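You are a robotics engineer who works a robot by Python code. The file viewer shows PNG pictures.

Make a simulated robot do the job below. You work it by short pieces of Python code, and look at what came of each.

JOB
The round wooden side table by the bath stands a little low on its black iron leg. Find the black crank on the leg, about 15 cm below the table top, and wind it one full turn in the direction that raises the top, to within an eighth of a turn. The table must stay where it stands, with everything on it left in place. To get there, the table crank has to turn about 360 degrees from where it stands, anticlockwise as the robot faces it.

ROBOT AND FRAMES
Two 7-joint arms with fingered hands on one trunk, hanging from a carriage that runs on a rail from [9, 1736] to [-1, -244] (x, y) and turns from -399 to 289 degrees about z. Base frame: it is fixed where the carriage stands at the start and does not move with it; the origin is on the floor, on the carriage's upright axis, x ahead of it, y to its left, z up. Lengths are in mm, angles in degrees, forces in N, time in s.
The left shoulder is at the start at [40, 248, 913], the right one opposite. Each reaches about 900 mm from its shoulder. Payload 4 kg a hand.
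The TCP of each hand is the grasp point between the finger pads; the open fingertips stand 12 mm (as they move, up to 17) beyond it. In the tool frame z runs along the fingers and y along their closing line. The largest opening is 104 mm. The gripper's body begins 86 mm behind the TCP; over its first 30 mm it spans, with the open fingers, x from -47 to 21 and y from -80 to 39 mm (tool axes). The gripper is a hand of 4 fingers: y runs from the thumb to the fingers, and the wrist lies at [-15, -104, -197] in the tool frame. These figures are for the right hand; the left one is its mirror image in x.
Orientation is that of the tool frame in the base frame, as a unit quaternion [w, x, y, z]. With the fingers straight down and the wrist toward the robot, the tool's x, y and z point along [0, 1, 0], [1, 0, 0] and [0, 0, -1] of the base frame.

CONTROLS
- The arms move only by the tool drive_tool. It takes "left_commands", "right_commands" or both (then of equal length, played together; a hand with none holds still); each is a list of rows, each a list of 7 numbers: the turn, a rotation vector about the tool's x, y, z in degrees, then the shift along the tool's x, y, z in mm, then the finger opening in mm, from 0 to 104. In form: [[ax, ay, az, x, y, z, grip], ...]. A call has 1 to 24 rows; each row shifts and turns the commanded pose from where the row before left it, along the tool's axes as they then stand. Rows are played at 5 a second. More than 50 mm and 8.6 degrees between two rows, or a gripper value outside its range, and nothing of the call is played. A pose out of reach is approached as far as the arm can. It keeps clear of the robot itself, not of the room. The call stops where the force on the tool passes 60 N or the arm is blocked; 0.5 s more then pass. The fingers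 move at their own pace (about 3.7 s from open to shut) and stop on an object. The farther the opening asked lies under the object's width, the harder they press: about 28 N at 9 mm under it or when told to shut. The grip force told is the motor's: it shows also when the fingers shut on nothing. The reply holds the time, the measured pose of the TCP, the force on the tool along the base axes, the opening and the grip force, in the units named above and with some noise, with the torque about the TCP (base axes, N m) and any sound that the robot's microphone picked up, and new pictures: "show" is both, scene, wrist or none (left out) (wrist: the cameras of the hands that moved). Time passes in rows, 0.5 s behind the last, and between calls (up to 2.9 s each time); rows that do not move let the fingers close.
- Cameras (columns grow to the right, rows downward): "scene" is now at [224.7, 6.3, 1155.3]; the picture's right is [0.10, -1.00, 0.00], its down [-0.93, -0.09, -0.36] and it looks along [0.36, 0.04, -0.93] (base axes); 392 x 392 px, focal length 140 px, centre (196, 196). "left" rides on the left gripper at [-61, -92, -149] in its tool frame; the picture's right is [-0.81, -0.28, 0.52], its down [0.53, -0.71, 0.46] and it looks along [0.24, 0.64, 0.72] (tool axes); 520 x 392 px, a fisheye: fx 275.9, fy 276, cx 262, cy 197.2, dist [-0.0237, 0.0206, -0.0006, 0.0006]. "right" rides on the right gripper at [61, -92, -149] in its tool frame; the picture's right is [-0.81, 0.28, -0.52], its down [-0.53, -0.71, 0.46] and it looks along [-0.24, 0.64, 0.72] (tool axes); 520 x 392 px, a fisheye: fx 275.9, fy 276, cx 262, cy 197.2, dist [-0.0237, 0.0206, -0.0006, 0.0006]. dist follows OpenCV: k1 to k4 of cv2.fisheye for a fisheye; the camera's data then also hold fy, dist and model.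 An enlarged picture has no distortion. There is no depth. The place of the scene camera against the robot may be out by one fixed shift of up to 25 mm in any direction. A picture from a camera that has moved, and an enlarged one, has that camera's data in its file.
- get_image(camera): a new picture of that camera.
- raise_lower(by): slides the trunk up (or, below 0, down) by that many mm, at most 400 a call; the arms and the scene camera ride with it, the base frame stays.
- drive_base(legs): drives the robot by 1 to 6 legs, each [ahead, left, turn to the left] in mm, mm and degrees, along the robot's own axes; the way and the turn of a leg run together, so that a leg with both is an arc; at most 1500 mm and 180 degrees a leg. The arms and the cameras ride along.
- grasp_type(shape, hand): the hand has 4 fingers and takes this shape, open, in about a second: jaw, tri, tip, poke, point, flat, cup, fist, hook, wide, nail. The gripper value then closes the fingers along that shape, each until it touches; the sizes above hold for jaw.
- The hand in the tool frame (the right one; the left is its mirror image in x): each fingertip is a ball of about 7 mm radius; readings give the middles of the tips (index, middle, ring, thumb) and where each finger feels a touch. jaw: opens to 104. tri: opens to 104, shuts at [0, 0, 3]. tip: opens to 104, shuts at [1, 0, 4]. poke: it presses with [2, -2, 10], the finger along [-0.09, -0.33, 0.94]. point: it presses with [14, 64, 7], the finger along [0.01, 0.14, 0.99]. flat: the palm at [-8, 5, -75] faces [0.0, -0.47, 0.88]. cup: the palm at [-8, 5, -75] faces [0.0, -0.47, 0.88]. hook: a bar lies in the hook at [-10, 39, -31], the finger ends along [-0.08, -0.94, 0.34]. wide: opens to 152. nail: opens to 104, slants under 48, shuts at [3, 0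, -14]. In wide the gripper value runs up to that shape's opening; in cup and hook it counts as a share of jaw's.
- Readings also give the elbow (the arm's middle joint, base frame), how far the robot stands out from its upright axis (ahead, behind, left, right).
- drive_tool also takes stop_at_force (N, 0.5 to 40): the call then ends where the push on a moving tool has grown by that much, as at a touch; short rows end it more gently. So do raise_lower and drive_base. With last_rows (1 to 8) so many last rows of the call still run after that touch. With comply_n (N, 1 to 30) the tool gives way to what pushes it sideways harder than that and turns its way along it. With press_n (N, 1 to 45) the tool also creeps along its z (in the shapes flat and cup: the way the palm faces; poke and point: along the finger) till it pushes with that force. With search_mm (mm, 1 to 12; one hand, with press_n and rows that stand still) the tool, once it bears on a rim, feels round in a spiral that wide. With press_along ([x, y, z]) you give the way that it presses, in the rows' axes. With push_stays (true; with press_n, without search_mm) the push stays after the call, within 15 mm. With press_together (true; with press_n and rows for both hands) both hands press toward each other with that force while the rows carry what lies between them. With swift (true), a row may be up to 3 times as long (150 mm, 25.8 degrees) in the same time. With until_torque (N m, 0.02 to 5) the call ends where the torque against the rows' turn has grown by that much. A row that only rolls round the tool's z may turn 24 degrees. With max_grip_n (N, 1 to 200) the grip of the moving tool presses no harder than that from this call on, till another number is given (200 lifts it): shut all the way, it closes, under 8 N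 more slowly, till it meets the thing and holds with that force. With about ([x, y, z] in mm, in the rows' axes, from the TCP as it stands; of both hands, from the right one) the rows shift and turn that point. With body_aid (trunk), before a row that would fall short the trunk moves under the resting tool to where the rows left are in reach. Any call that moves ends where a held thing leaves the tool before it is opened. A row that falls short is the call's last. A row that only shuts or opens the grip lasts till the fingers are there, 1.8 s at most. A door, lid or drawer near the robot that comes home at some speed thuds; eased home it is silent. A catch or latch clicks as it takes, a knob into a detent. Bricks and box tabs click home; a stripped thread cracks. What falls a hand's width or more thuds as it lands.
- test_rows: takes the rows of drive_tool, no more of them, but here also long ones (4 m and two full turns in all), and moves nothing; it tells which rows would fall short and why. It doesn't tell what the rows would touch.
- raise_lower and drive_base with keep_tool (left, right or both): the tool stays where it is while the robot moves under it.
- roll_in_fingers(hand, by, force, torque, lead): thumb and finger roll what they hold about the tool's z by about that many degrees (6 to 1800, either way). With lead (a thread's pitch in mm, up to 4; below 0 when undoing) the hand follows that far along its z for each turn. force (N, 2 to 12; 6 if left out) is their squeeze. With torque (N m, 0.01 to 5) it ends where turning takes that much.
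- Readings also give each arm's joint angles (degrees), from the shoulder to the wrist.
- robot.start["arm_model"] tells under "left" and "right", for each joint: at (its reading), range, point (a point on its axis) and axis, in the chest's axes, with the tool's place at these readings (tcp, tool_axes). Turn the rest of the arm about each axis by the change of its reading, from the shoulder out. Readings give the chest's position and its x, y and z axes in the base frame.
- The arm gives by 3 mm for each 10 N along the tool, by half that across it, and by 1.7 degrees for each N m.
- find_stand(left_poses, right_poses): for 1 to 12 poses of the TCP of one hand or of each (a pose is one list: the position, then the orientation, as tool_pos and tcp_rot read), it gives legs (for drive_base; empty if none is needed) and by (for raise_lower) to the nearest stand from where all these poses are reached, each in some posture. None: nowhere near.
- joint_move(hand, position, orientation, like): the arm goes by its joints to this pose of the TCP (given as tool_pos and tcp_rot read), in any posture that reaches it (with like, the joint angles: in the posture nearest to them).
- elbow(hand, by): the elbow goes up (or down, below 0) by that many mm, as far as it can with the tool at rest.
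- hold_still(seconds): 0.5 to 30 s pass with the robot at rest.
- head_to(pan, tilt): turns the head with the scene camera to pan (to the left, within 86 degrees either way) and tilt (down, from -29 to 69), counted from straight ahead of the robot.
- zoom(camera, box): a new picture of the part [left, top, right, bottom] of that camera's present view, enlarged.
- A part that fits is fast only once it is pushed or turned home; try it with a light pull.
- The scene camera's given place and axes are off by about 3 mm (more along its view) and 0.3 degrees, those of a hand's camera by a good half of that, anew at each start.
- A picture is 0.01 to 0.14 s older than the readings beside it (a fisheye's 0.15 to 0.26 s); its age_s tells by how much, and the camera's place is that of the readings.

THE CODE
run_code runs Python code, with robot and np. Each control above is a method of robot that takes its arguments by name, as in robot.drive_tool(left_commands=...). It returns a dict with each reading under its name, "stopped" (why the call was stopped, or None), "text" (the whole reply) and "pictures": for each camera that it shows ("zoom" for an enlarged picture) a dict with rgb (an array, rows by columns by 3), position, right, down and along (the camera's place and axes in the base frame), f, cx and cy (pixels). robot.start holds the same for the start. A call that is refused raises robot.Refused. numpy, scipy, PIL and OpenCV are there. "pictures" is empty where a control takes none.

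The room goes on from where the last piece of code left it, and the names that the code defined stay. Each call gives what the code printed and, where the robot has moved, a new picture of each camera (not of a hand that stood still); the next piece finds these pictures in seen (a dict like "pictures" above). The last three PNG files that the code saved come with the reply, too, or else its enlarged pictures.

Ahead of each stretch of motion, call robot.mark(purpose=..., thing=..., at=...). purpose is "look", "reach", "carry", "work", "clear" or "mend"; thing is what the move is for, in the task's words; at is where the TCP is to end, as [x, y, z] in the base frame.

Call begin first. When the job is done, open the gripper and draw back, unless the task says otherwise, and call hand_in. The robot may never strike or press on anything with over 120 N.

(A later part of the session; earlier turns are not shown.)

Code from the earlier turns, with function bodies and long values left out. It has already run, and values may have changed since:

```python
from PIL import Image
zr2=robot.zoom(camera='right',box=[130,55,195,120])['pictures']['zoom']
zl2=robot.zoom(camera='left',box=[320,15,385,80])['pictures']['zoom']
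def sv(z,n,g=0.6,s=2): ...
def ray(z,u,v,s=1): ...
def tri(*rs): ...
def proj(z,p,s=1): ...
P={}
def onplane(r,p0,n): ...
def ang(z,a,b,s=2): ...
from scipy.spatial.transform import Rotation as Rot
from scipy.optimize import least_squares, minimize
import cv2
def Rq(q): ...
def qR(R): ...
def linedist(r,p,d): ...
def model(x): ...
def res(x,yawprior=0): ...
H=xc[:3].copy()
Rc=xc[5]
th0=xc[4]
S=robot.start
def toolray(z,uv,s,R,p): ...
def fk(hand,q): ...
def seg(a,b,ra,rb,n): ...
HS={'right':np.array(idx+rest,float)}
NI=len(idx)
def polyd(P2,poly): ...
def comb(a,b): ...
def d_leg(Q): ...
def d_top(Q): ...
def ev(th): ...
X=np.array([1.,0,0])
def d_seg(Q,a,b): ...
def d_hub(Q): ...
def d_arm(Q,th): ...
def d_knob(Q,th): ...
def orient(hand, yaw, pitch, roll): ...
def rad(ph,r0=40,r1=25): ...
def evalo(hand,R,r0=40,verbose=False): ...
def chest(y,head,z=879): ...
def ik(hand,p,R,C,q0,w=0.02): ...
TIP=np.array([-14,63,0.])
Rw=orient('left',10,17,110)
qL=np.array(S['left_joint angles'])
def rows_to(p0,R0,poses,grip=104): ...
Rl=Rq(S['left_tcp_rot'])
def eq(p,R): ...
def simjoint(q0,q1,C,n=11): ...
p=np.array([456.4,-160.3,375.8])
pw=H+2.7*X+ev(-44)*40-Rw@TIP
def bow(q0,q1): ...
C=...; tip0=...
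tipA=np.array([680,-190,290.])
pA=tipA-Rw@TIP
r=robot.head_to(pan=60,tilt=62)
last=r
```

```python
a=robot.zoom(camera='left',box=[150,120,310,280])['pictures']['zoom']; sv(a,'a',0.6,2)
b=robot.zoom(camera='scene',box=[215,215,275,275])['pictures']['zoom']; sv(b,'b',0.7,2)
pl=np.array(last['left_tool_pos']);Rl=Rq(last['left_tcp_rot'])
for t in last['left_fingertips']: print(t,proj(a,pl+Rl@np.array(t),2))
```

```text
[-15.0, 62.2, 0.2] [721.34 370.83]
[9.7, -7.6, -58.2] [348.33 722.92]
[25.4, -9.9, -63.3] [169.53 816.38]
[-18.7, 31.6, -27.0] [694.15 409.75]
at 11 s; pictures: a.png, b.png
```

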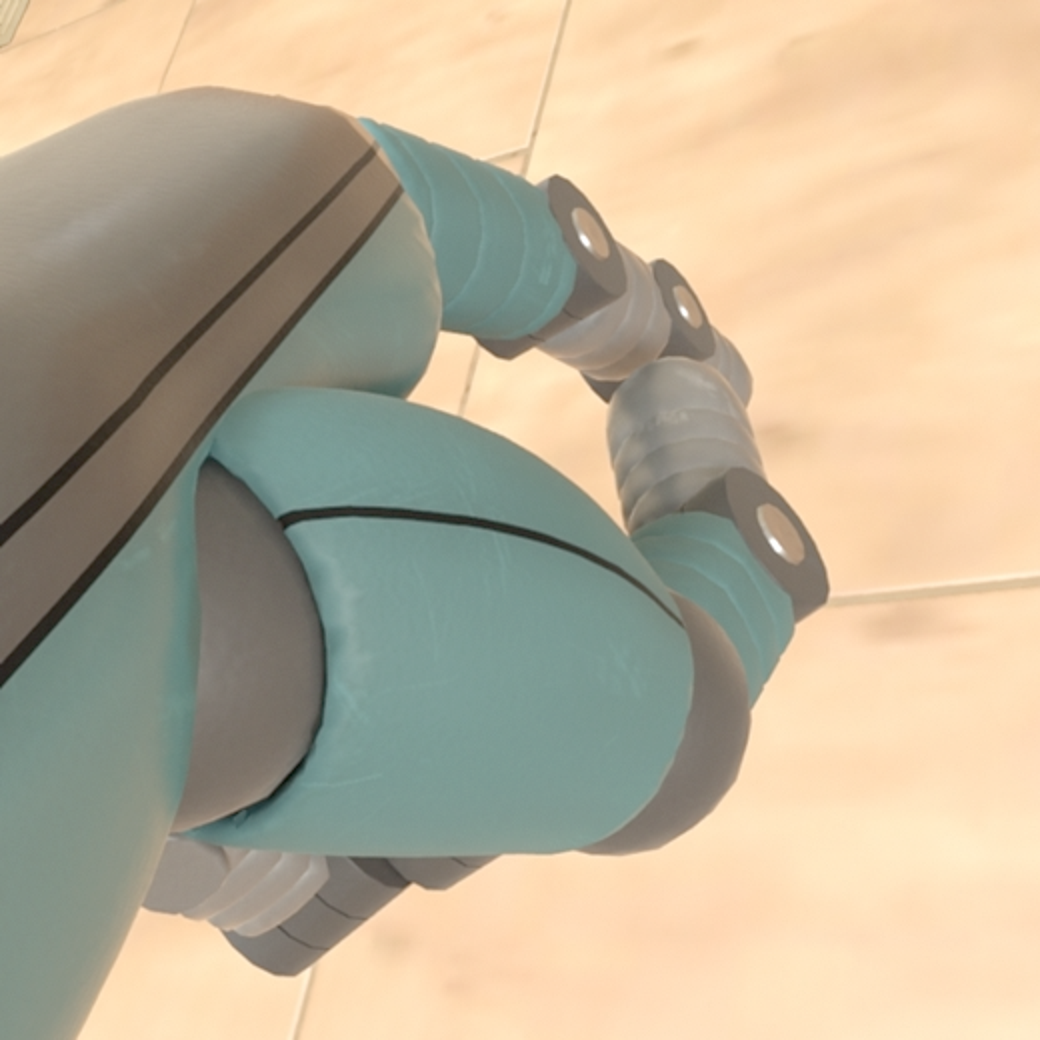

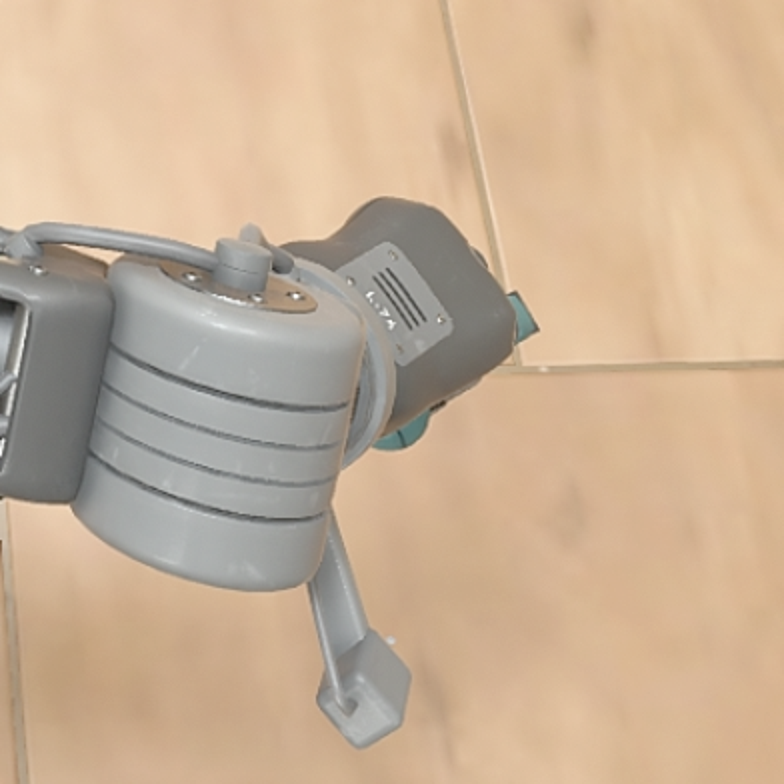

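```python
for nm,uv,xx in [('DIP cap',(688,305),-22),('PIP cap',(590,232),-21),('th IP cap',(780,535),-27),('th MCP',(640,730),-12)]:
    print(nm,onplane(toolray(a,uv,2,Rl,pl),np.array([xx,0,0]),np.array([1.,0,0])))
def handmodel(kind):
    if kind=='point':
        J=[[15,62.2,0],[14,57,-20],[12,47,-42],[9,22,-76]]
        th=seg([3,-15,-85],[12,-17,-43],20,13,3)+seg([12,-17,-43],[18,10,-29],11,9.5,4)+seg([18,10,-29],[18.7,31.6,-27],9.5,7.5,4)
    else:
        J=[[6,58.7,3],[6,53.5,-18],[6.5,45,-41],[8,22,-76]]
        th=seg([3,-15,-85],[2,-37,-50],20,13,3)+seg([2,-37,-50],[0,-50,-20],11,9.5,4)+seg([0,-50,-20],[0,-59,2],9.5,7.5,4)
    idx=seg(J[0],J[1],7,8.5,4)+seg(J[1],J[2],8.5,10,4)[1:]+seg(J[2],J[3],10,13,4)[1:]
    rest=seg([-11,24,-74],[-11,20,-28],12,10,4)+seg([-11,20,-28],[-10,-6,-38],10,9,3)+seg([-32,20,-78],[-28,16,-35],13,10,4)+seg([-28,16,-35],[-26,-9,-43],10,9,3)+th
    for xx in (3,-27): rest+=seg([xx,15,-88],[xx,-32,-110],20,22,4)
    rest+=seg([-15,-50,-125],[-15,-71,-153],38,42,2)+[[-15,-104,-197,58],[64,-100,-158,22]]
    return np.array(idx+rest,float)*[-1,1,1,1]
print('leg top hub knob-idx arm-idx crank-fist leg-fist')
for kind in ('point','tip'):
  HS['left']=handmodel(kind)
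  for r0 in (27,40):
    for yaw in (0,10,20,30):
      for roll in (80,110,135):
        R=orient('left',yaw,16,roll); c,w=evalo('left',R,r0)
        print(kind,r0,yaw,roll,c.round(0),w.round(0))
```

```text
DIP cap [-22.    48.31 -25.21]
PIP cap [-21.    44.68 -44.93]
th IP cap [-27.    -2.17 -41.5 ]
th MCP [-12.   -17.81 -49.09]
leg top hub knob-idx arm-idx crank-fist leg-fist
point 27 0 80 [ 2. 41.  4.  1. -2.  4. 22.] [-256.   -9.   40.]
point 27 0 110 [ 2. 37.  5.  6. -1.  1. 34.] [-254.  -24.   49.]
point 27 0 135 [ 2. 28.  5. 10. -0. -1. 34.] [-250.  -31.   60.]
point 27 10 80 [ 2. 42.  4.  5. -1. -1. 29.] [-251.  -53.   40.]
point 27 10 110 [ 2. 37.  5. 11. -0. -3. 37.] [-246.  -67.   49.]
point 27 10 135 [ 2. 28.  5. 15. -0. -4. 37.] [-241.  -74.   60.]
point 27 20 80 [ 2. 42.  4.  7. -0. -7. 35.] [-238.  -96.   40.]
point 27 20 110 [ 2. 37.  5. 12. -0. -8. 40.] [-230. -109.   49.]
point 27 20 135 [ 2. 28.  5. 10. -0. -8. 39.] [-225. -115.   60.]
point 27 30 80 [  2.  42.   3.   5.  -1. -13.  39.] [-217. -136.   40.]
point 27 30 110 [  2.  37.   4.   6.  -0. -12.  40.] [-208. -147.   49.]
point 27 30 135 [  2.  28.   3.   3.  -1. -10.  39.] [-201. -152.   60.]
point 40 0 80 [ 2. 30.  4. -8. -2. -3. 22.] [-256.   -9.   40.]
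point 40 0 110 [ 2. 26.  5. -4. -1. -5. 34.] [-254.  -24.   49.]
point 40 0 135 [ 2. 16.  5.  0. -0. -6. 34.] [-250.  -31.   60.]
point 40 10 80 [ 2. 30.  4. -6. -1. -6. 29.] [-251.  -53.   40.]
point 40 10 110 [ 2. 27.  5. -1. -0. -6. 37.] [-246.  -67.   49.]
point 40 10 135 [ 2. 16.  5.  3. -0. -6. 37.] [-241.  -74.   60.]
point 40 20 80 [ 2. 31.  4. -5. -0. -7. 35.] [-238.  -96.   40.]
point 40 20 110 [ 2. 27.  5. -0. -0. -7. 40.] [-230. -109.   49.]
point 40 20 135 [ 2. 16.  5. -1. -0. -7. 39.] [-225. -115.   60.]
point 40 30 80 [ 2. 31.  3. -6. -1. -4. 39.] [-217. -136.   40.]
point 40 30 110 [ 2. 26.  4. -4. -0. -5. 40.] [-208. -147.   49.]
point 40 30 135 [ 2. 16.  3. -6. -1. -5. 39.] [-201. -152.   60.]
tip 27 0 80 [ 2. 32.  3. -2. -2. 16. 24.] [-254.   -6.   50.]
tip 27 0 110 [ 2. 29.  4.  3. -1.  9. 34.] [-252.  -16.   55.]
tip 27 0 135 [ 2.  0.  5.  8. -0.  4. 39.] [-250.  -22.   63.]
tip 27 10 80 [ 2. 32.  3.  2. -1.  8. 30.] [-249.  -50.   50.]
tip 27 10 110 [ 2. 30.  5.  8. -0.  2. 39.] [-246.  -60.   55.]
tip 27 10 135 [ 2.  0.  5. 13. -0. -1. 44.] [-242.  -65.   63.]
tip 27 20 80 [ 2. 33.  3.  4. -1.  2. 35.] [-237.  -92.   50.]
tip 27 20 110 [ 2. 30.  5. 11. -0. -4. 43.] [-231. -101.   55.]
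tip 27 20 135 [ 2.  0.  5. 13. -0. -6. 47.] [-227. -106.   63.]
tip 27 30 80 [ 2. 32.  3.  3. -1. -4. 40.] [-217. -132.   50.]
tip 27 30 110 [ 2. 30.  4.  8. -0. -6. 46.] [-210. -140.   55.]
tip 27 30 135 [ 2.  0.  4.  7. -0. -6. 50.] [-206. -144.   63.]
tip 40 0 80 [  2.  20.   4. -11.  -2.  10.  24.] [-254.   -6.   50.]
tip 40 0 110 [ 2. 19.  5. -6. -1.  5. 34.] [-252.  -16.   55.]
tip 40 0 135 [  2. -12.   5.  -1.  -0.   3.  39.] [-250.  -22.   63.]
tip 40 10 80 [ 2. 21.  4. -8. -1.  5. 30.] [-249.  -50.   50.]
tip 40 10 110 [ 2. 20.  5. -3. -0.  2. 39.] [-246.  -60.   55.]
tip 40 10 135 [  2. -12.   5.   1.  -0.   2.  44.] [-242.  -65.   63.]
tip 40 20 80 [ 2. 21.  3. -7. -1.  2. 35.] [-237.  -92.   50.]
tip 40 20 110 [ 2. 20.  5. -1. -0.  1. 43.] [-231. -101.   55.]
tip 40 20 135 [  2. -12.   5.   1.  -0.   3.  47.] [-227. -106.   63.]
tip 40 30 80 [ 2. 21.  3. -7. -1. -0. 40.] [-217. -132.   50.]
tip 40 30 110 [ 2. 20.  4. -3. -0.  3. 46.] [-210. -140.   55.]
tip 40 30 135 [  2. -12.   4.  -4.  -0.   6.  50.] [-206. -144.   63.]
at 11 s; pictures: none, as the robot has not moved
```

```python
HS['left']=handmodel('point'); TIP=np.array([-15,62.2,0.2])
print(onplane(toolray(a,(720,545),2,Rl,pl),np.array([-19,0,0]),np.array([1.,0,0])))
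def detail(R,rf,uf,step=20,pr_=True):
    Sx=HS['left']; off=(Sx[:,:3]-TIP)@R.T; out=[]
    for ph in np.arange(-46,316,step):
        r=rf(ph); Q=H+uf(ph)*X+ev(ph)*r+off
        th=ph+15
        while (np.minimum(d_arm(Q,th),d_knob(Q,th))-Sx[:,3])[:NI].min()<0: th+=0.5
        c=(np.minimum(d_knob(Q,th),d_arm(Q,th))-Sx[:,3])[NI:]
        out.append([ph,th,r,(d_leg(Q)-Sx[:,3]).min(),(d_top(Q)-Sx[:,3]).min(),(d_hub(Q)-Sx[:,3]).min(),(d_knob(Q,th)-Sx[:,3])[:NI].min(),c.min(),*Sx[NI+c.argmin(),:3]])
    out=np.array(out)
    if pr_: print(out.round(1))
    return out
np.set_printoptions(linewidth=160)
detail(orient('left',0,17,105),lambda p:27,lambda p:2.7)
for yaw in (-15,-10,-5,0):
  for pitch in (15,21):
    for roll in (85,105,125):
        R=orient('left',yaw,pitch,roll);o=detail(R,lambda p:26,lambda p:2.7,15,False); print(yaw,pitch,roll,o[:,3:8].min(0).round(1),(R@[-0.05,0.25,0.97]).round(2))
```

```text
[-19.     6.2  -35.07]
[[-46.  -18.5  27.   34.3  60.4   4.7  19.8  10.3  11.   20.  -28. ]
 [-26.    1.5  27.   42.1  60.9   4.4  19.8   7.1 -18.5  24.4 -27.7]
 [ -6.   22.5  27.   46.4  61.3   4.5  20.    2.1 -18.5  24.4 -27.7]
 [ 14.   44.   27.   45.8  56.3   4.9  17.1   2.1 -18.5  24.4 -27.7]
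 [ 34.   65.   27.   42.2  47.9   5.6  13.7   4.9 -18.7  31.6 -27. ]
 [ 54.   84.5  27.   36.1  40.9   6.4   9.9   9.5 -18.7  31.6 -27. ]
 [ 74.  103.5  27.   28.2  36.4   6.4   6.8  14.7 -18.7  31.6 -27. ]
 [ 94.  122.5  27.   19.3  34.8   6.4   5.   19.9 -18.7  31.6 -27. ]
 [114.  141.5  27.   11.1  36.4   6.5   4.8  24.6 -18.7  31.6 -27. ]
 [134.  161.5  27.    5.2  41.2   6.5   6.9  29.3 -18.7  31.6 -27. ]
 [154.  181.5  27.    2.7  48.4   6.5   9.7  32.8 -18.7  31.6 -27. ]
 [174.  201.   27.    2.5  51.5   6.5  12.7  32.1 -18.7  31.6 -27. ]
 [194.  221.   27.    2.   51.6   6.5  16.1  29.4 -18.7  31.6 -27. ]
 [214.  241.   27.    0.6  52.6   6.5  19.1  26.7 -18.7  31.6 -27. ]
 [234.  261.   27.    3.1  54.5   6.4  19.6  20.8  11.   20.  -28. ]
 [254.  281.   27.    8.1  56.6   6.4  19.6  15.1  11.   20.  -28. ]
 [274.  301.   27.   16.1  58.4   6.1  19.7  10.7  11.   20.  -28. ]
 [294.  321.   27.   25.4  59.7   5.3  19.7   8.8  11.   20.  -28. ]
 [314.  341.5  27.   34.3  60.4   4.7  19.8  10.3  11.   20.  -28. ]]
-15 15 85 [ 1.  42.3  0.9  0.  11.9] [ 0.77 -0.61 -0.22]
-15 15 105 [ 1.  39.1  1.8  0.1  7.8] [ 0.81 -0.59 -0.1 ]
-15 15 125 [ 1.  34.7  2.3  0.1  4.3] [ 0.85 -0.52  0.01]
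-15 21 85 [ 1.  27.1  0.4  0.1  8.9] [ 0.74 -0.6  -0.32]
-15 21 105 [ 1.  24.   1.4  0.1  3.9] [ 0.79 -0.58 -0.19]
-15 21 125 [ 1.  19.6  2.3  0.1 -0.1] [ 0.85 -0.52 -0.09]
-10 15 85 [ 1.  42.9  1.9  0.1 10.4] [ 0.82 -0.54 -0.22]
-10 15 105 [ 1.  39.7  2.4  0.2  7.1] [ 0.86 -0.51 -0.1 ]
-10 15 125 [ 1.  35.1  2.9  3.   3.5] [ 0.9  -0.45  0.01]
-10 21 85 [ 1.  27.8  1.4  0.   6.9] [ 0.79 -0.53 -0.32]
-10 21 105 [ 1.  24.6  2.2  0.   3.1] [ 0.84 -0.51 -0.19]
-10 21 125 [ 1.  20.2  2.9  2.3 -0.7] [ 0.89 -0.45 -0.09]
-5 15 85 [ 1.  43.5  2.4  0.4  8.9] [ 0.86 -0.46 -0.22]
-5 15 105 [ 1.  40.3  2.9  3.   5.6] [ 0.9  -0.44 -0.1 ]
-5 15 125 [ 1.  35.1  3.6  6.1  2.8] [ 0.93 -0.37  0.01]
-5 21 85 [ 1.  28.4  2.1  0.   5.4] [ 0.83 -0.46 -0.32]
-5 21 105 [ 1.  25.2  2.7  1.6  1.7] [ 0.88 -0.44 -0.19]
-5 21 125 [ 1.1 20.8  3.5  5.2 -1.1] [ 0.93 -0.37 -0.09]
0 15 85 [ 1.1 44.   3.   3.2  5.9] [ 0.9  -0.39 -0.22]
0 15 105 [ 1.1 40.8  3.5  6.1  3.1] [ 0.93 -0.36 -0.1 ]
0 15 125 [ 1.1 35.1  4.2  9.2  0.9] [ 0.96 -0.29  0.01]
0 21 85 [ 1.1 28.9  2.6  1.   3.2] [ 0.87 -0.39 -0.32]
0 21 105 [ 1.1 25.7  3.3  4.4 -0.1] [ 0.92 -0.36 -0.19]
0 21 125 [ 1.1 21.4  4.1  8.  -2.8] [ 0.96 -0.29 -0.09]
at 11 s; pictures: none, as the robot has not moved
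```

```python
Rw=orient('left',0,16,95)
tipA=np.array([690,-181,292.]); pA=tipA-Rw@TIP
C=(np.array(last['chest position']),np.array(last['chest axes']).T)
q1,e=ik('left',pA,Rw,C,np.array([-16,15,0,72,102,58,50.])); print(q1,e,bow(qL,q1)); simjoint(qL,q1,C,9)
assert e<0.5 and bow(qL,q1)<190
robot.mark(purpose="reach",thing="table crank",at=[float(v) for v in pA])
last=robot.joint_move(hand='left',position=[float(v) for v in pA],orientation=qR(Rw),like=[float(v) for v in q1])
def st(r):
    p=np.array(r['left_tool_pos']);R=Rq(r['left_tcp_rot']); t=p+R@np.array(r['left_fingertips'][0]); d=t-H
    print('t',r['clock'],'stop',r['stopped'],'tip',t.round(1),'u %.1f r %.1f ph %.1f'%(d[0],np.hypot(d[1],d[2]),np.degrees(np.arctan2(d[2],-d[1]))),'F',r['left_contact_force'],'M',r['left_moment'],'idx',r['left_fingertips'][0],{k:v for k,v in r.items() if 'touch' in k or 'sound' in k or 'heard' in k})
    return p,R
st(last); print(last['left_joint angles'])
```

```text
[-24.02  19.25  -0.99  72.51 102.13  53.43  44.21] 0.0017226180970868067 100.01903016112198
0.0 [ 277. -659.  377.] top 492 leg 673 elbow [ 101.  314. -313.]
0.12 [ 250. -665.  349.] top 452 leg 633 elbow [  82.  318. -316.]
0.25 [ 250. -671.  345.] top 410 leg 587 elbow [  62.  323. -316.]
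0.38 [ 288. -671.  352.] top 368 leg 533 elbow [  42.  328. -316.]
0.5 [ 364. -652.  356.] top 326 leg 477 elbow [  22.  334. -314.]
0.62 [ 466. -599.  349.] top 284 leg 420 elbow [   2.  339. -311.]
0.75 [ 572. -500.  331.] top 237 leg 362 elbow [ -18.  344. -306.]
0.88 [ 654. -356.  308.] top 146 leg 235 elbow [ -37.  349. -300.]
1.0 [ 690. -181.  292.] top 111 leg 76 elbow [ -57.  355. -292.]
t 14.7 stop None tip [ 690.1 -179.1  292. ] u -98.4 r 24.4 ph -61.0 F [0.4, 0.4, 0.3] M [-0.02, 0.0, 0.01] idx [-15.0, 62.2, 0.2] {}
[-24.3, 17.4, 1.4, 72.8, 100.1, 51.8, 43.7]
at 15 s; pictures: scene, left
```

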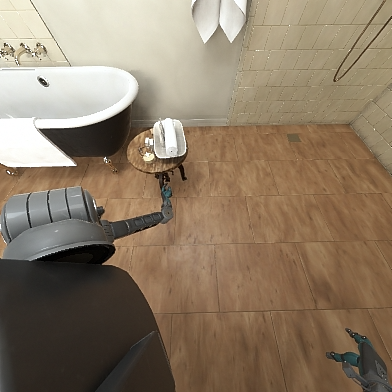

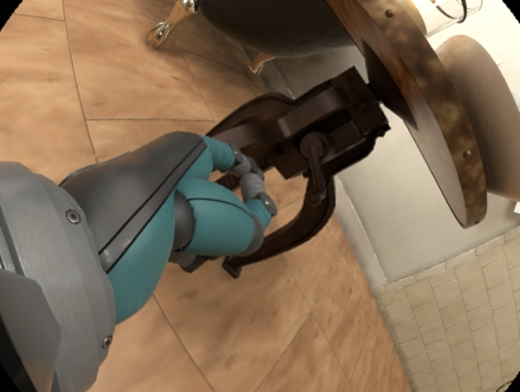

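```python
print(last['text'])
def overlay(z,th,name,g=0.5,s=2,extra=[]):
    im=np.array(Image.fromarray((255*(z['rgb']/255.)**g).astype(np.uint8)).resize((z['rgb'].shape[1]*s,z['rgb'].shape[0]*s),Image.BICUBIC))
    def dot(p,c,r=2): u=proj(z,p,s); cv2.circle(im,(int(round(u[0])),int(round(u[1]))),r,c,-1)
    for t in range(0,360,15): dot(H+ev(t)*12.9,(0,255,0))
    for t in range(0,360,10): dot(H+ev(t)*Rc-24.2*X,(0,160,255),3 if t%90==0 else 1)
    dot(H,(0,255,0))
    if th is not None:
        dot(H+ev(th)*Rc-24.2*X,(255,0,0),3); dot(H+ev(th)*Rc+2.7*X,(255,0,0),3)
    for k in ('kneeL','kneeR'): dot(P[k],(255,255,0),3)
    for p in extra: dot(p,(255,0,255),3)
    Image.fromarray(im).save(name+'.png')
zA=robot.zoom(camera='left',box=[255,100,365,210])['pictures']['zoom']; overlay(zA,th0,'zA')
zA2=robot.zoom(camera='left',box=[260,0,520,260])['pictures']['zoom']; sv(zA2,'zA2',0.6)
zS0=robot.zoom(camera='scene',box=[115,110,215,210])['pictures']['zoom']; sv(zS0,'zS0',0.7)
```

```text
clock: 14.7
left_tool_pos: [651.1, -229.8, 292.2]
left_tcp_rot: [0.581, 0.157, 0.749, -0.278]
left_contact_force: [0.4, 0.4, 0.3]
left_moment: [-0.02, 0.0, 0.01]
left_width: 95.7
left_finger_force: 0.1
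left_shape: point
left_fingertips: [[-15.0, 62.2, 0.2], [9.7, -7.6, -58.2], [25.4, -9.9, -63.3], [-18.7, 31.6, -27.0]]
left_joint angles: [-24.3, 17.4, 1.4, 72.8, 100.1, 51.8, 43.7]
left_elbow: [277.1, -4.1, 584.4]
right_tool_pos: [-89.5, -872.5, 426.0]
right_tcp_rot: [-0.001, 0.969, 0.246, 0.001]
right_contact_force: [-0.1, 0.8, -0.9]
right_moment: [0.01, 0.0, -0.01]
right_width: 103.9
right_finger_force: 0.0
right_shape: jaw
right_fingertips: [[6.1, 58.7, 3.2], [-11.2, 58.7, 3.3], [-28.0, 59.1, 0.4], [0.0, -58.8, 1.6]]
right_joint angles: [1.3, 41.3, -8.5, 98.8, 32.2, -56.2, 14.7]
right_elbow: [-368.6, -508.5, 631.0]
trunk travel left (down, up): [-1.0, 762.0]
robot x, y, heading: [-1.0, -222.1, -61.5]
stands out: [605.0, 133.0, 637.0, 535.0]
chest position: [-1.9, -220.2, 878.4]
chest axes: [[0.4771, -0.8788, 0.0001], [0.8788, 0.4771, 0.0], [0.0, 0.0001, 1.0]]
head pan, tilt: [60.1, 62.0]
at 15 s; pictures: zA.png, zA2.png, zS0.png
```

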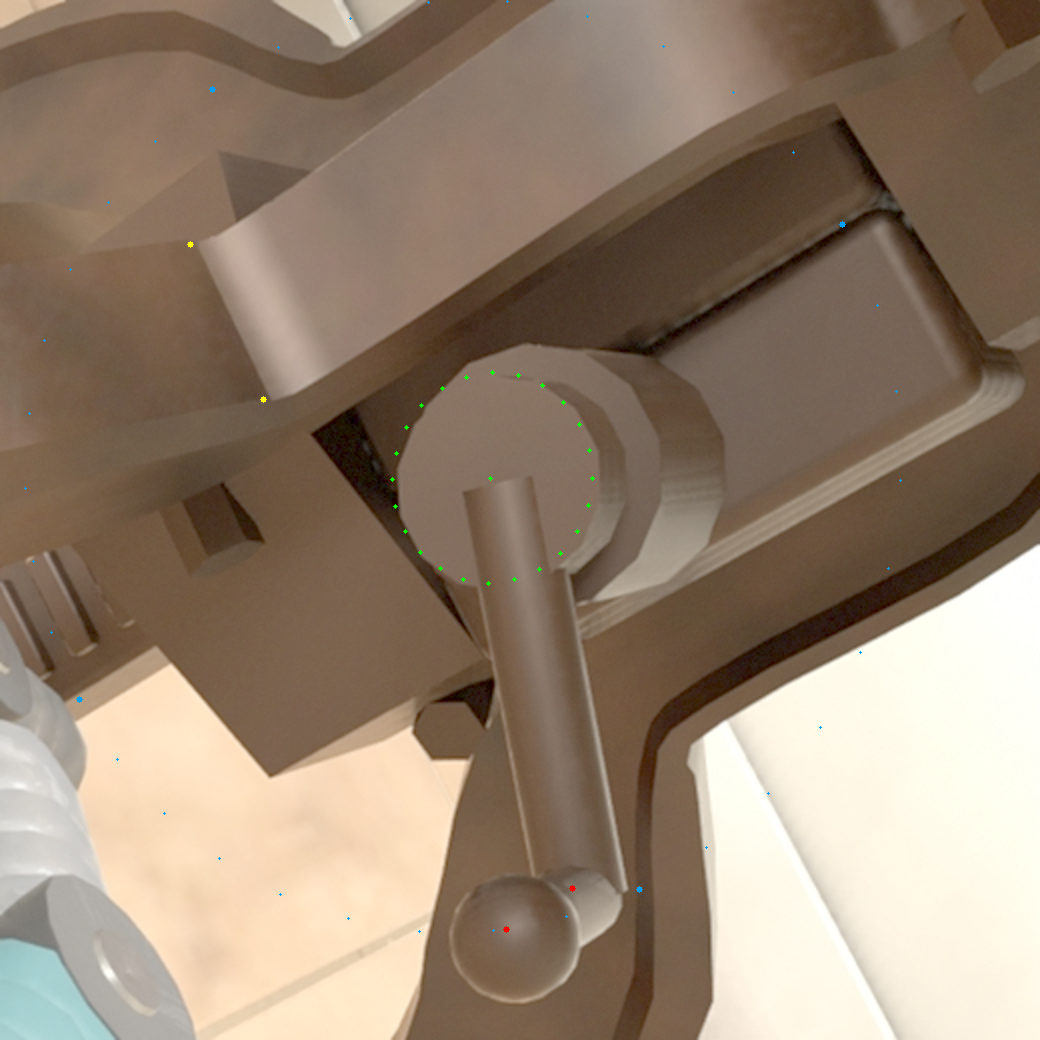

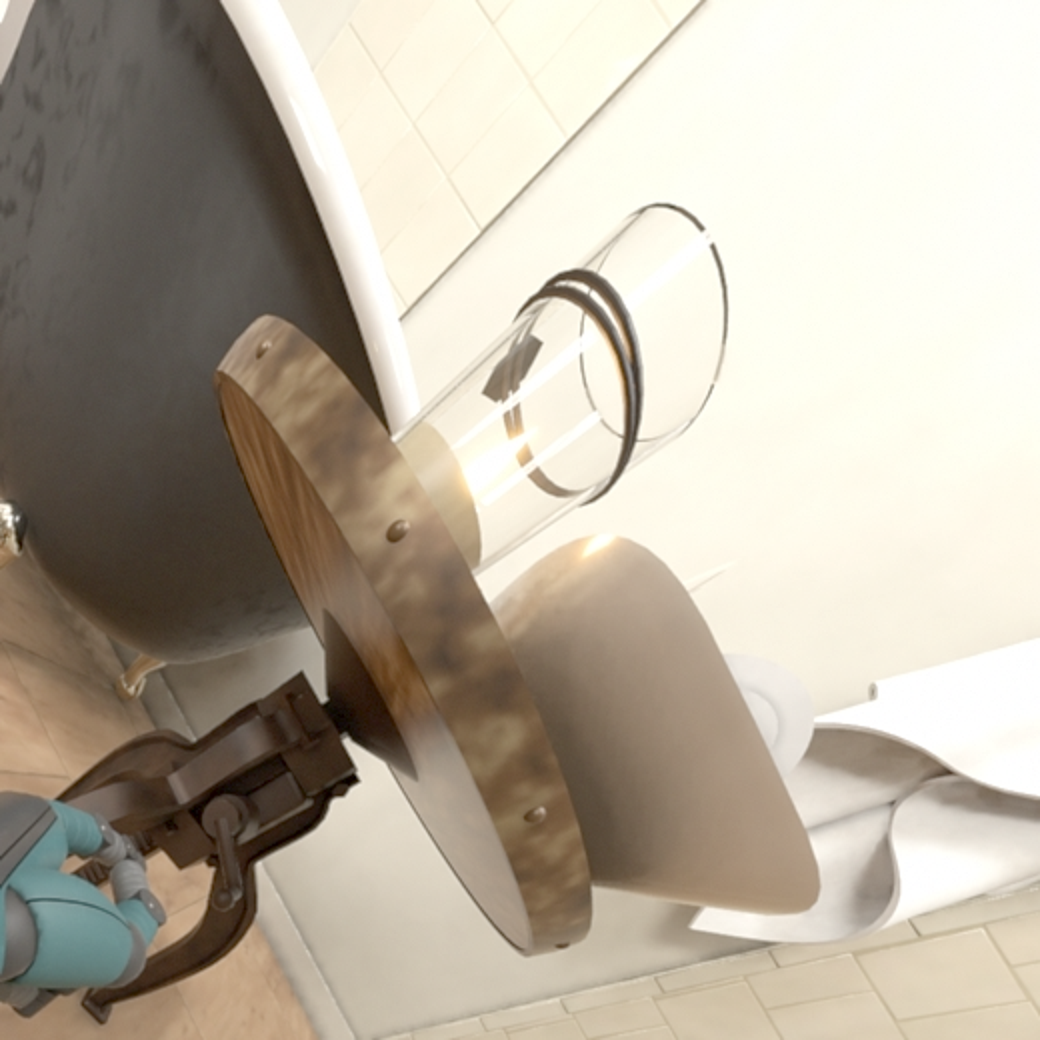

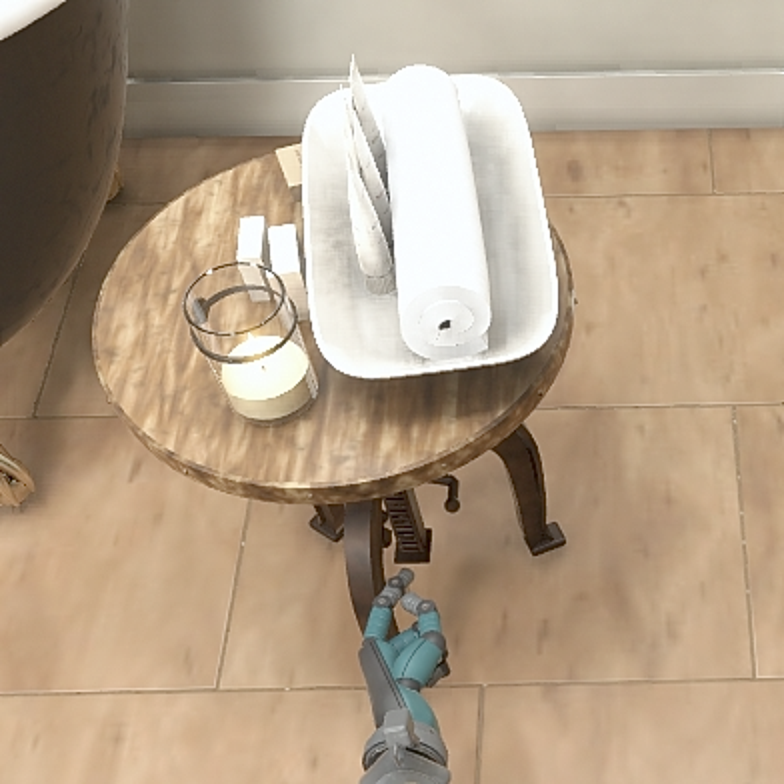

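```python
p,R=st(last); tipw=p+R@TIP
print('tip proj scene',proj(zS0,tipw,2),'seen (405,577); knob',proj(zS0,H+ev(th0)*Rc-24.2*X,2),'seen (452,505)', 'px/mm x',proj(zS0,H+X,2)-proj(zS0,H,2))
print('tip proj left',proj(zA,tipw,2))
print('LL hub',tri(ray(zA,498,481,2),ray(zl2,342,534,2)),'knob',tri(ray(zA,515,938,2),ray(zl2,752,455,2)))
print('LR hub',tri(ray(zA,498,481,2),ray(zr2,376,391,2)),'knob',tri(ray(zA,515,938,2),ray(zr2,598,817,2)))
print('3 hub',tri(ray(zA,498,481,2),ray(zl2,342,534,2),ray(zr2,376,391,2)))
print('plane hub',onplane(ray(zA,498,481,2),H,X),'knob',onplane(ray(zA,515,938,2),H-24.2*X,X),H,H+ev(th0)*Rc-24.2*X)
ps=[(H+2.7*X+ev(ph)*26-Rw@TIP,Rw) for ph in range(-60,330,20)]
print(robot.test_rows(left_commands=rows_to(p,R,ps))['text'])
```

```text
t 14.7 stop None tip [ 690.1 -179.1  292. ] u -98.4 r 24.4 ph -61.0 F [0.4, 0.4, 0.3] M [-0.02, 0.0, 0.01] idx [-15.0, 62.2, 0.2] {}
tip proj scene [415.11 587.42] seen (405,577); knob [461.25 516.05] seen (452,505) px/mm x [ 0.08 -0.87]
tip proj left [ 18.66 738.11]
LL hub (array([ 788.16, -167.52,  313.1 ]), [1.1546407250155795, 1.1546407250155564]) knob (array([ 763.26, -218.3 ,  296.36]), [1.3943693294228436, 1.3943693294228459])
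LR hub (array([ 791.52, -166.88,  313.61]), [0.8865893819859271, 0.8865893819859593]) knob (array([ 765.57, -217.95,  297.61]), [1.3235803103332302, 1.3235803103332444])
3 hub (array([ 789.81, -167.23,  313.33]), [0.7136455015701145, 2.0397591888403457, 1.8475977850344405])
plane hub [ 788.54 -168.06  314.05] knob [ 764.34 -218.99  297.25] [ 788.54 -167.24  313.33] [ 764.34 -217.51  296.83]
every row is in reach
left fingertips at the last pose, as now bent (base frame): [[791.0, -189.0, 296.0], [701.0, -212.0, 299.0], [691.0, -211.0, 286.0], [753.0, -197.0, 312.0]]
at 15 s; pictures: scene
```

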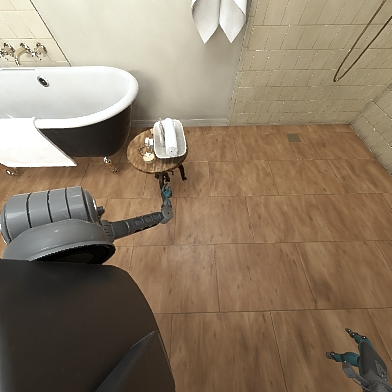

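```python
H=np.array([789.3,-167.7,313.6])
def tp(ph,r,u): return H+u*X+ev(ph)*r
def go(tips,purpose,Rs=None,**kw):
    global last
    p=np.array(last['left_tool_pos']);R=Rq(last['left_tcp_rot'])
    Rs=Rs or [Rw]*len(tips)
    ps=[(np.array(t)-Ri@TIP,Ri) for t,Ri in zip(tips,Rs)]
    robot.mark(purpose=purpose,thing="table crank",at=[float(v) for v in ps[-1][0]])
    last=robot.drive_tool(left_commands=rows_to(p,R,ps),**kw)
    print('aim',np.array(tips[-1]).round(1)); st(last)
    extra=[k for k in last if k not in S]; 
    if extra: print({k:last[k] for k in extra})
    return last
t1=tp(-62,28,3)
go([tipw+(t1-tipw)*s for s in np.linspace(0.1,1,10)],'reach',stop_at_force=5)
if last['stopped'] is None:
    go([tp(ph,28,3) for ph in np.linspace(-54,-14,6)],'work',stop_at_force=9)
def look(th=None,n='z'):
    z=robot.zoom(camera='left',box=[185,95,345,255])['pictures']['zoom']; overlay(z,th,n); return z
z=look()
zs=robot.zoom(camera='scene',box=[140,150,200,210])['pictures']['zoom']; sv(zs,'zs',0.6)
```

```text
aim [ 792.3 -180.8  288.9]
t 19.4 stop None tip [ 792.8 -183.8  287. ] u 3.5 r 31.1 ph -58.7 F [0.7, -0.3, -0.5] M [0.01, 0.01, 0.01] idx [-15.0, 62.2, 0.2] {}
{"left joints allow a turn about the tool's z of": [30.0, -50.0]}
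aim [ 792.3 -194.9  306.8]
t 21.4 stop stopped in row 6 (left hand): the force on the tool changed by as much as was asked; the commanded pose now lies on the row's line, as far along as the tool got tip [ 790.8 -189.   295.4] u 1.5 r 28.1 ph -40.5 F [0.4, 2.7, -7.9] M [-0.43, 0.25, 0.03] idx [-11.3, 65.4, -1.2] {'left_touch': [[-15.8, 62.5, -7.1], None, None, None]}
{'left_touch': [[-15.8, 62.5, -7.1], None, None, None], "left joints allow a turn about the tool's z of": [40.0, -50.0], 'stopped in row 6 (left hand)': "the force on the tool changed by as much as was asked; the commanded pose now lies on the row's line, as far along as the tool got"}
at 21 s; pictures: scene, left, z.png, zs.png
```

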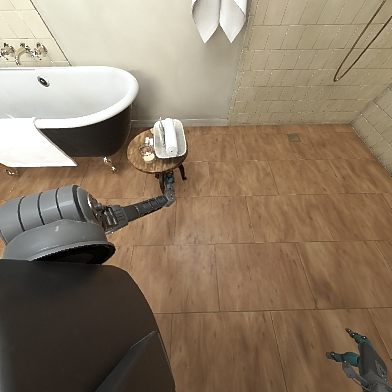

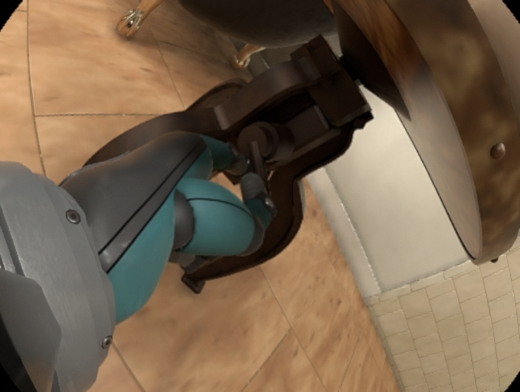

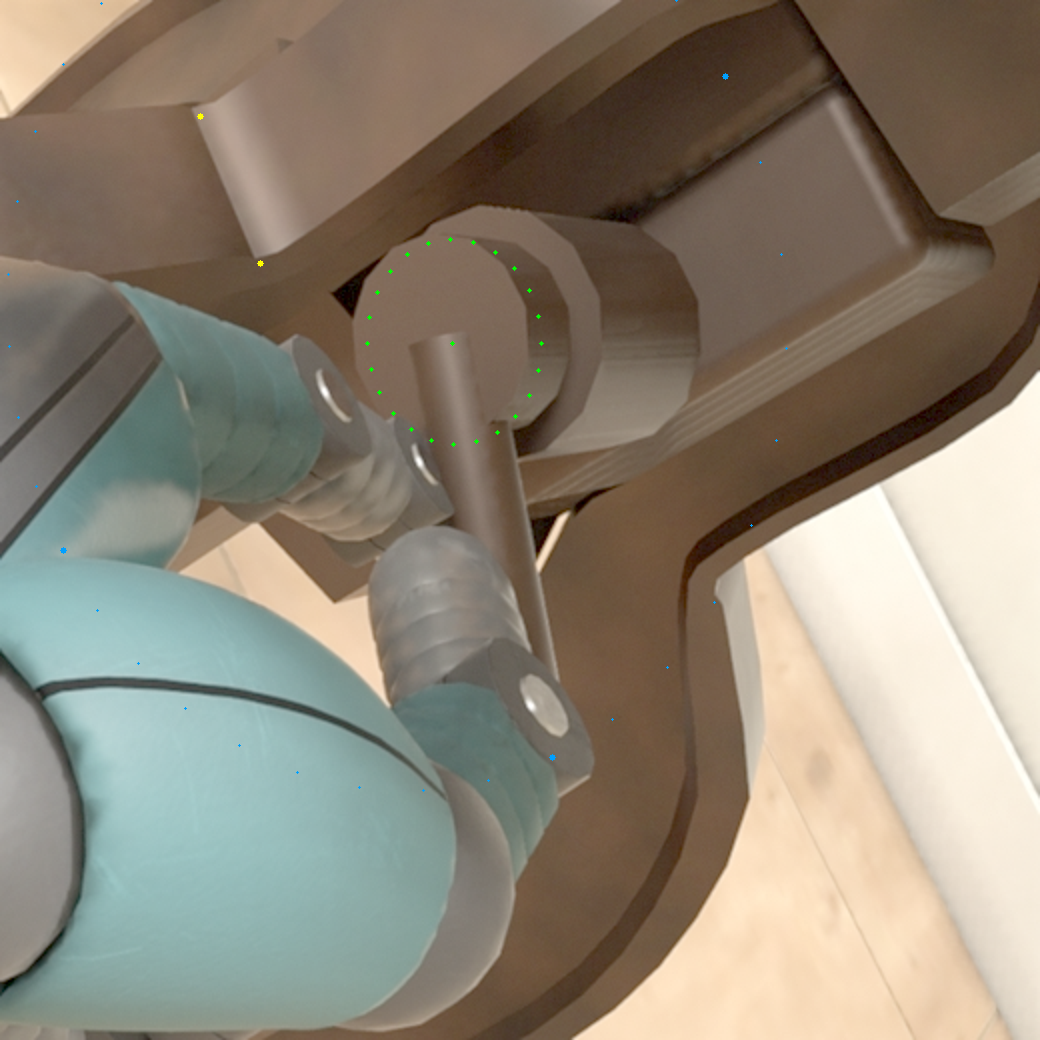

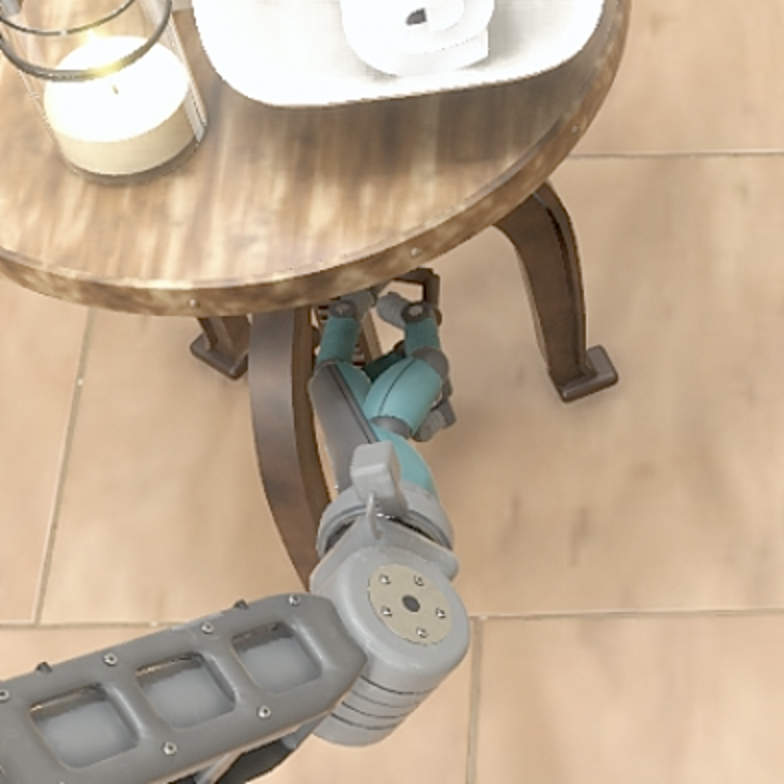

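```python
print(last['text'])
def armang(z,hubuv,edges,s=2):
    Hh=onplane(ray(z,*hubuv,s),H,X)
    f=lambda t:[linedist(ray(z,*uv,s),Hh+2.7*X,ev(t[0]))-5.3 for uv in edges]
    m=np.mean([onplane(ray(z,*uv,s),Hh+2.7*X,X) for uv in edges],0)-Hh
    so=least_squares(f,[np.degrees(np.arctan2(m[2],-m[1]))]); return so.x[0],so.fun,Hh
print(armang(z,(440,338),[(452,500),(524,500),(553,650)]))
print(armang(zA,(498,481),[(500,700),(592,700),(527,860),(621,860)]))
```

```text
clock: 21.4
left_tool_pos: [752.2, -242.8, 300.5]
left_tcp_rot: [0.581, 0.152, 0.748, -0.283]
left_contact_force: [0.4, 2.7, -7.9]
left_moment: [-0.43, 0.25, 0.03]
left_width: 95.7
left_finger_force: 0.0
left_shape: point
left_fingertips: [[-11.3, 65.4, -1.2], [9.7, -7.6, -58.2], [25.4, -9.9, -63.3], [-18.7, 31.6, -27.0]]
left_touch: [[-15.8, 62.5, -7.1], -, -, -]
left_joint angles: [-12.9, 23.8, 3.4, 60.3, 103.1, 43.5, 44.5]
left_elbow: [334.5, -41.1, 584.8]
right_tool_pos: [-92.4, -870.8, 425.6]
right_tcp_rot: [-0.001, 0.969, 0.246, 0.001]
right_contact_force: [-0.6, 0.7, 0.2]
right_moment: [-0.01, 0.02, 0.01]
right_width: 103.9
right_finger_force: 0.1
right_shape: jaw
right_fingertips: [[6.1, 58.7, 3.2], [-11.2, 58.7, 3.3], [-28.0, 59.1, 0.4], [0.0, -58.8, 1.6]]
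right_joint angles: [1.3, 41.3, -8.5, 98.7, 32.2, -56.2, 14.7]
right_elbow: [-366.1, -507.2, 633.1]
left joints allow a turn about the tool's z of: [40.0, -50.0]
trunk travel left (down, up): [-1.0, 762.0]
robot x, y, heading: [-1.0, -222.1, -61.5]
stands out: [604.0, 94.0, 722.0, 535.0]
chest position: [-1.9, -220.4, 878.4]
chest axes: [[0.4772, -0.8788, -0.0007], [0.8788, 0.4772, -0.0002], [0.0005, -0.0005, 1.0]]
head pan, tilt: [60.1, 62.0]
stopped in row 6 (left hand): the force on the tool changed by as much as was asked; the commanded pose now lies on the row's line, as far along as the tool got
(np.float64(-17.12269649131133), array([-1.14, -0.2 , -0.43]), array([ 789.3 , -166.3 ,  312.41]))
(np.float64(-18.157069294494633), array([0.23, 0.41, 0.56, 0.41]), array([ 789.3 , -167.96,  313.82]))
at 21 s; pictures: none, as the robot has not moved
```

```python
def nom(r):
    d=np.array(r['left_tool_pos'])+Rq(r['left_tcp_rot'])@TIP-H; return np.degrees(np.arctan2(d[2],-d[1])),np.hypot(d[1],d[2]),d[0]
print(nom(last))
def go2(tips,purpose,start,**kw):
    # rows from the commanded (unbent) fingertip place 'start', orientation unchanged
    global last
    ps=[(np.array(t)-Rw@TIP,Rw) for t in tips]
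    robot.mark(purpose=purpose,thing="table crank",at=[float(v) for v in ps[-1][0]])
    last=robot.drive_tool(left_commands=rows_to(start-Rw@TIP,Rw,ps),**kw)
    print('aim',np.array(tips[-1]).round(1),'nominal',np.round(nom(last),1)); st(last); return last
s0=tp(*nom(last))
go2([s0+np.array([0.3,-0.6,3])*k for k in range(1,6)],'work',s0,stop_at_force=6)
z=look()
zs=robot.zoom(camera='scene',box=[140,150,200,210])['pictures']['zoom']; sv(zs,'zs',0.6)
```

```text
(np.float64(-30.182854859048405), np.float64(28.14869996028669), np.float64(1.8285088447181579))
aim [ 792.6 -195.   314.4] nominal [-0.7 29.8 -1.3]
t 23.5 stop stopped in row 5 (left hand): the force on the tool changed by as much as was asked; the commanded pose now lies on the row's line, as far along as the tool got tip [ 786.6 -203.1  315.2] u -2.7 r 35.5 ph 2.6 F [-4.1, -0.8, -7.9] M [-0.42, 0.24, 0.14] idx [-15.9, 56.4, 2.1] {'left_touch': [[-22.4, 58.4, -3.1], None, None, [-23.4, 29.8, -21.3]]}
at 24 s; pictures: scene, left, z.png, zs.png
```

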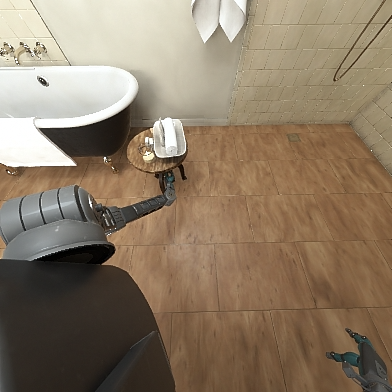

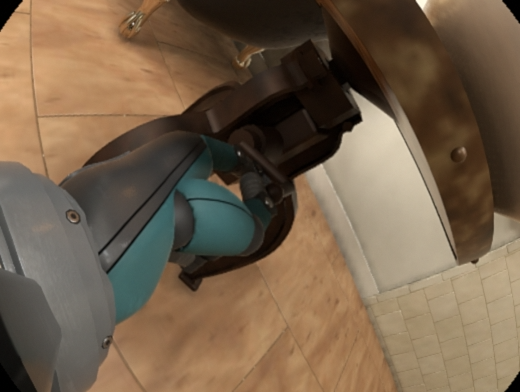

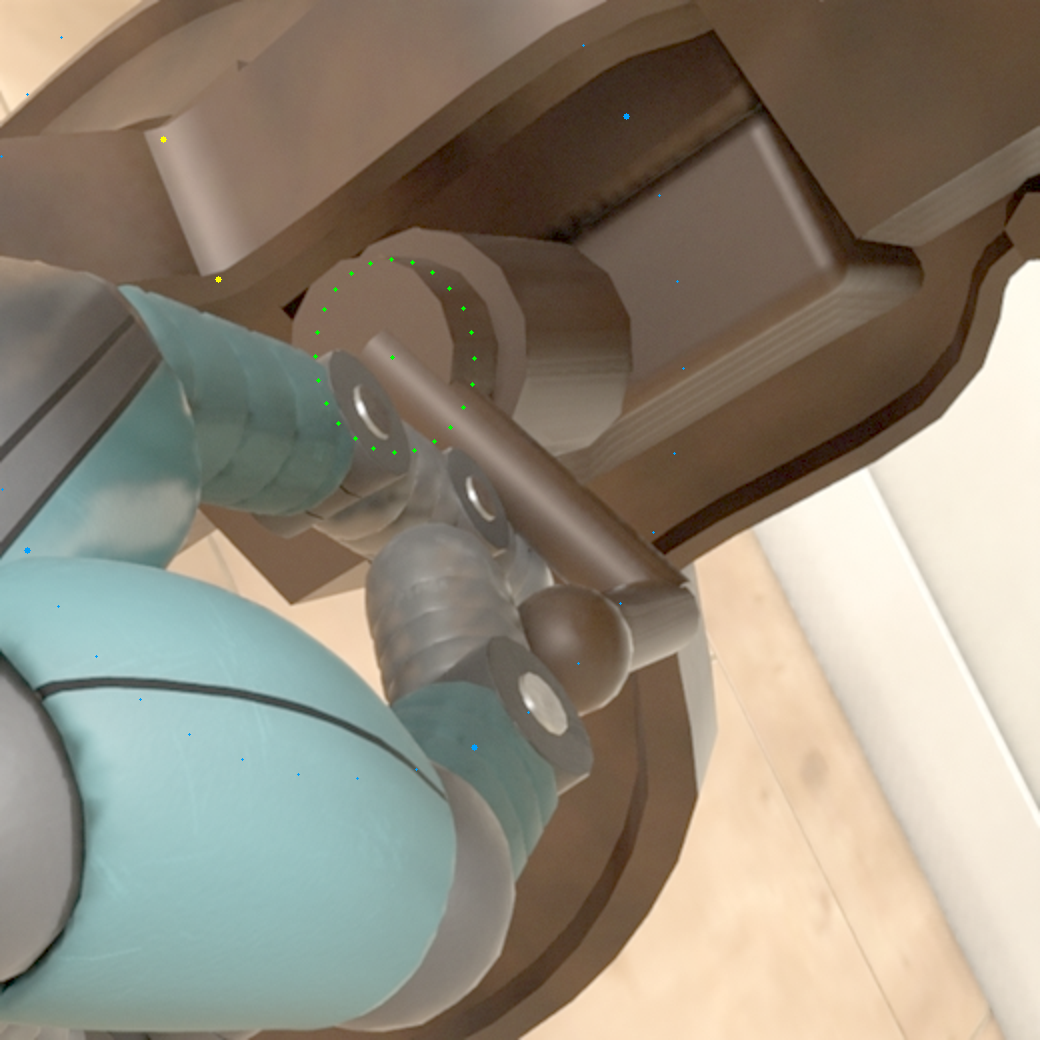

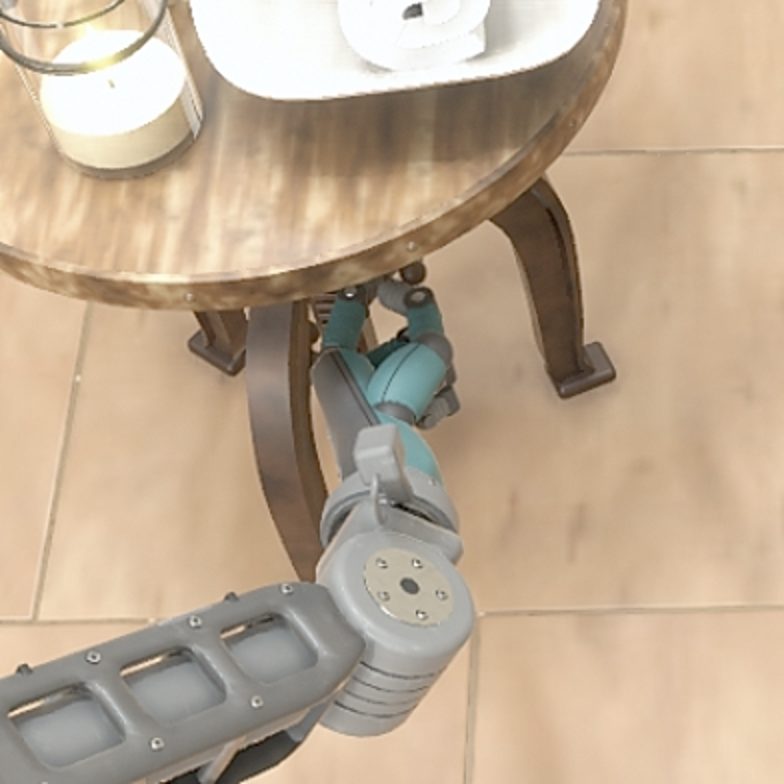

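```python
def fkw(r):
    a_,b_,_=fk('left',np.array(r['left_joint angles'])); Cc=np.array(r['chest axes']).T
    return np.array(r['chest position'])+Cc@a_,Cc@b_
p,R=st(last); pf,Rf=fkw(last); print(p,pf,np.degrees(Rot.from_matrix(Rf@R.T).as_rotvec()))
for t in last['left_touch']:
    if t: print('touch world',p+R@np.array(t))
print('thumb',p+R@np.array(last['left_fingertips'][3]))
print(armang(z,(372,349),[(480,390),(660,556),(560,578),(440,440)]))
# camera pose from crank/leg features (PnP), model points from the earlier views
M={'hub':tri(ray(zA,498,481,2),ray(zl2,342,534,2),ray(zr2,376,391,2))[0],
   'kR':tri(ray(zA,272,400,2),ray(zl2,226,762,2),ray(zr2,198,390,2))[0],
   'kL':tri(ray(zA,198,243,2),ray(zl2,98,850,2),ray(zr2,38,264,2))[0],
   'hex':tri(ray(zA,270,777,2),ray(zl2,369,750,2),ray(zr2,576,680,2))[0]}
print(M)
ob={'hub':(372,349),'kR':(202,275),'kL':(146,131),'hex':(291,604)}
for k in M: print(k,proj(z,M[k],2)-ob[k])
print('hub/knee',tri(ray(zA,498,481,2),ray(z,372,349,2)),tri(ray(zA,272,400,2),ray(z,202,275,2)),tri(ray(zA,270,777,2),ray(z,291,604,2)))
print('cam in tool',R.T@(z['position']-p),Rf.T@(z['position']-pf))
for i in range(3):
    r=robot.get_image(camera='left'); print(r.keys()); 
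    if 'left_tool_pos' in r: st(r)
    print(r['pictures']['left']['position'])
```

```text
t 23.5 stop stopped in row 5 (left hand): the force on the tool changed by as much as was asked; the commanded pose now lies on the row's line, as far along as the tool got tip [ 786.6 -203.1  315.2] u -2.7 r 35.5 ph 2.6 F [-4.1, -0.8, -7.9] M [-0.42, 0.24, 0.14] idx [-15.9, 56.4, 2.1] {'left_touch': [[-22.4, 58.4, -3.1], None, None, [-23.4, 29.8, -21.3]]}
[ 749.3 -248.4  314.8] [ 748.29 -247.47  315.52] [-0.1   0.02  0.12]
touch world [ 785.43 -197.73  321.79]
touch world [ 755.7  -209.49  333.09]
thumb [ 750.01 -204.82  329.86]
(np.float64(21.733195293660053), array([-0.3 ,  0.01,  0.53, -1.66]), array([ 789.3 , -165.17,  311.32]))
{'hub': array([ 789.81, -167.23,  313.33]), 'kR': array([ 796.73, -141.38,  289.34]), 'kL': array([ 798.42, -117.55,  289.81]), 'hex': array([ 844.87, -181.05,  241.79])}
hub [19.39  5.9 ]
kR [22.34  5.27]
kL [19.22  7.29]
hex [16.49  0.69]
hub/knee (array([ 778.53, -168.98,  317.32]), [0.5755700318128999, 0.5755700318128766]) (array([ 783.98, -144.37,  294.77]), [0.3348918454038644, 0.33489184540386074]) (array([ 831.2 , -182.29,  248.47]), [0.5072873634941171, 0.5072873634941748])
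cam in tool [ -62.94  -92.78 -152.26] [ -62.45  -92.68 -150.85]
dict_keys(['stopped', 'text', 'taken', 'pictures'])
[ 596.8 -224.5  424. ]
dict_keys(['stopped', 'text', 'taken', 'pictures'])
[ 596.8 -224.5  424. ]
dict_keys(['stopped', 'text', 'taken', 'pictures'])
[ 596.8 -224.5  424. ]
at 24 s; pictures: none, as the robot has not moved
```

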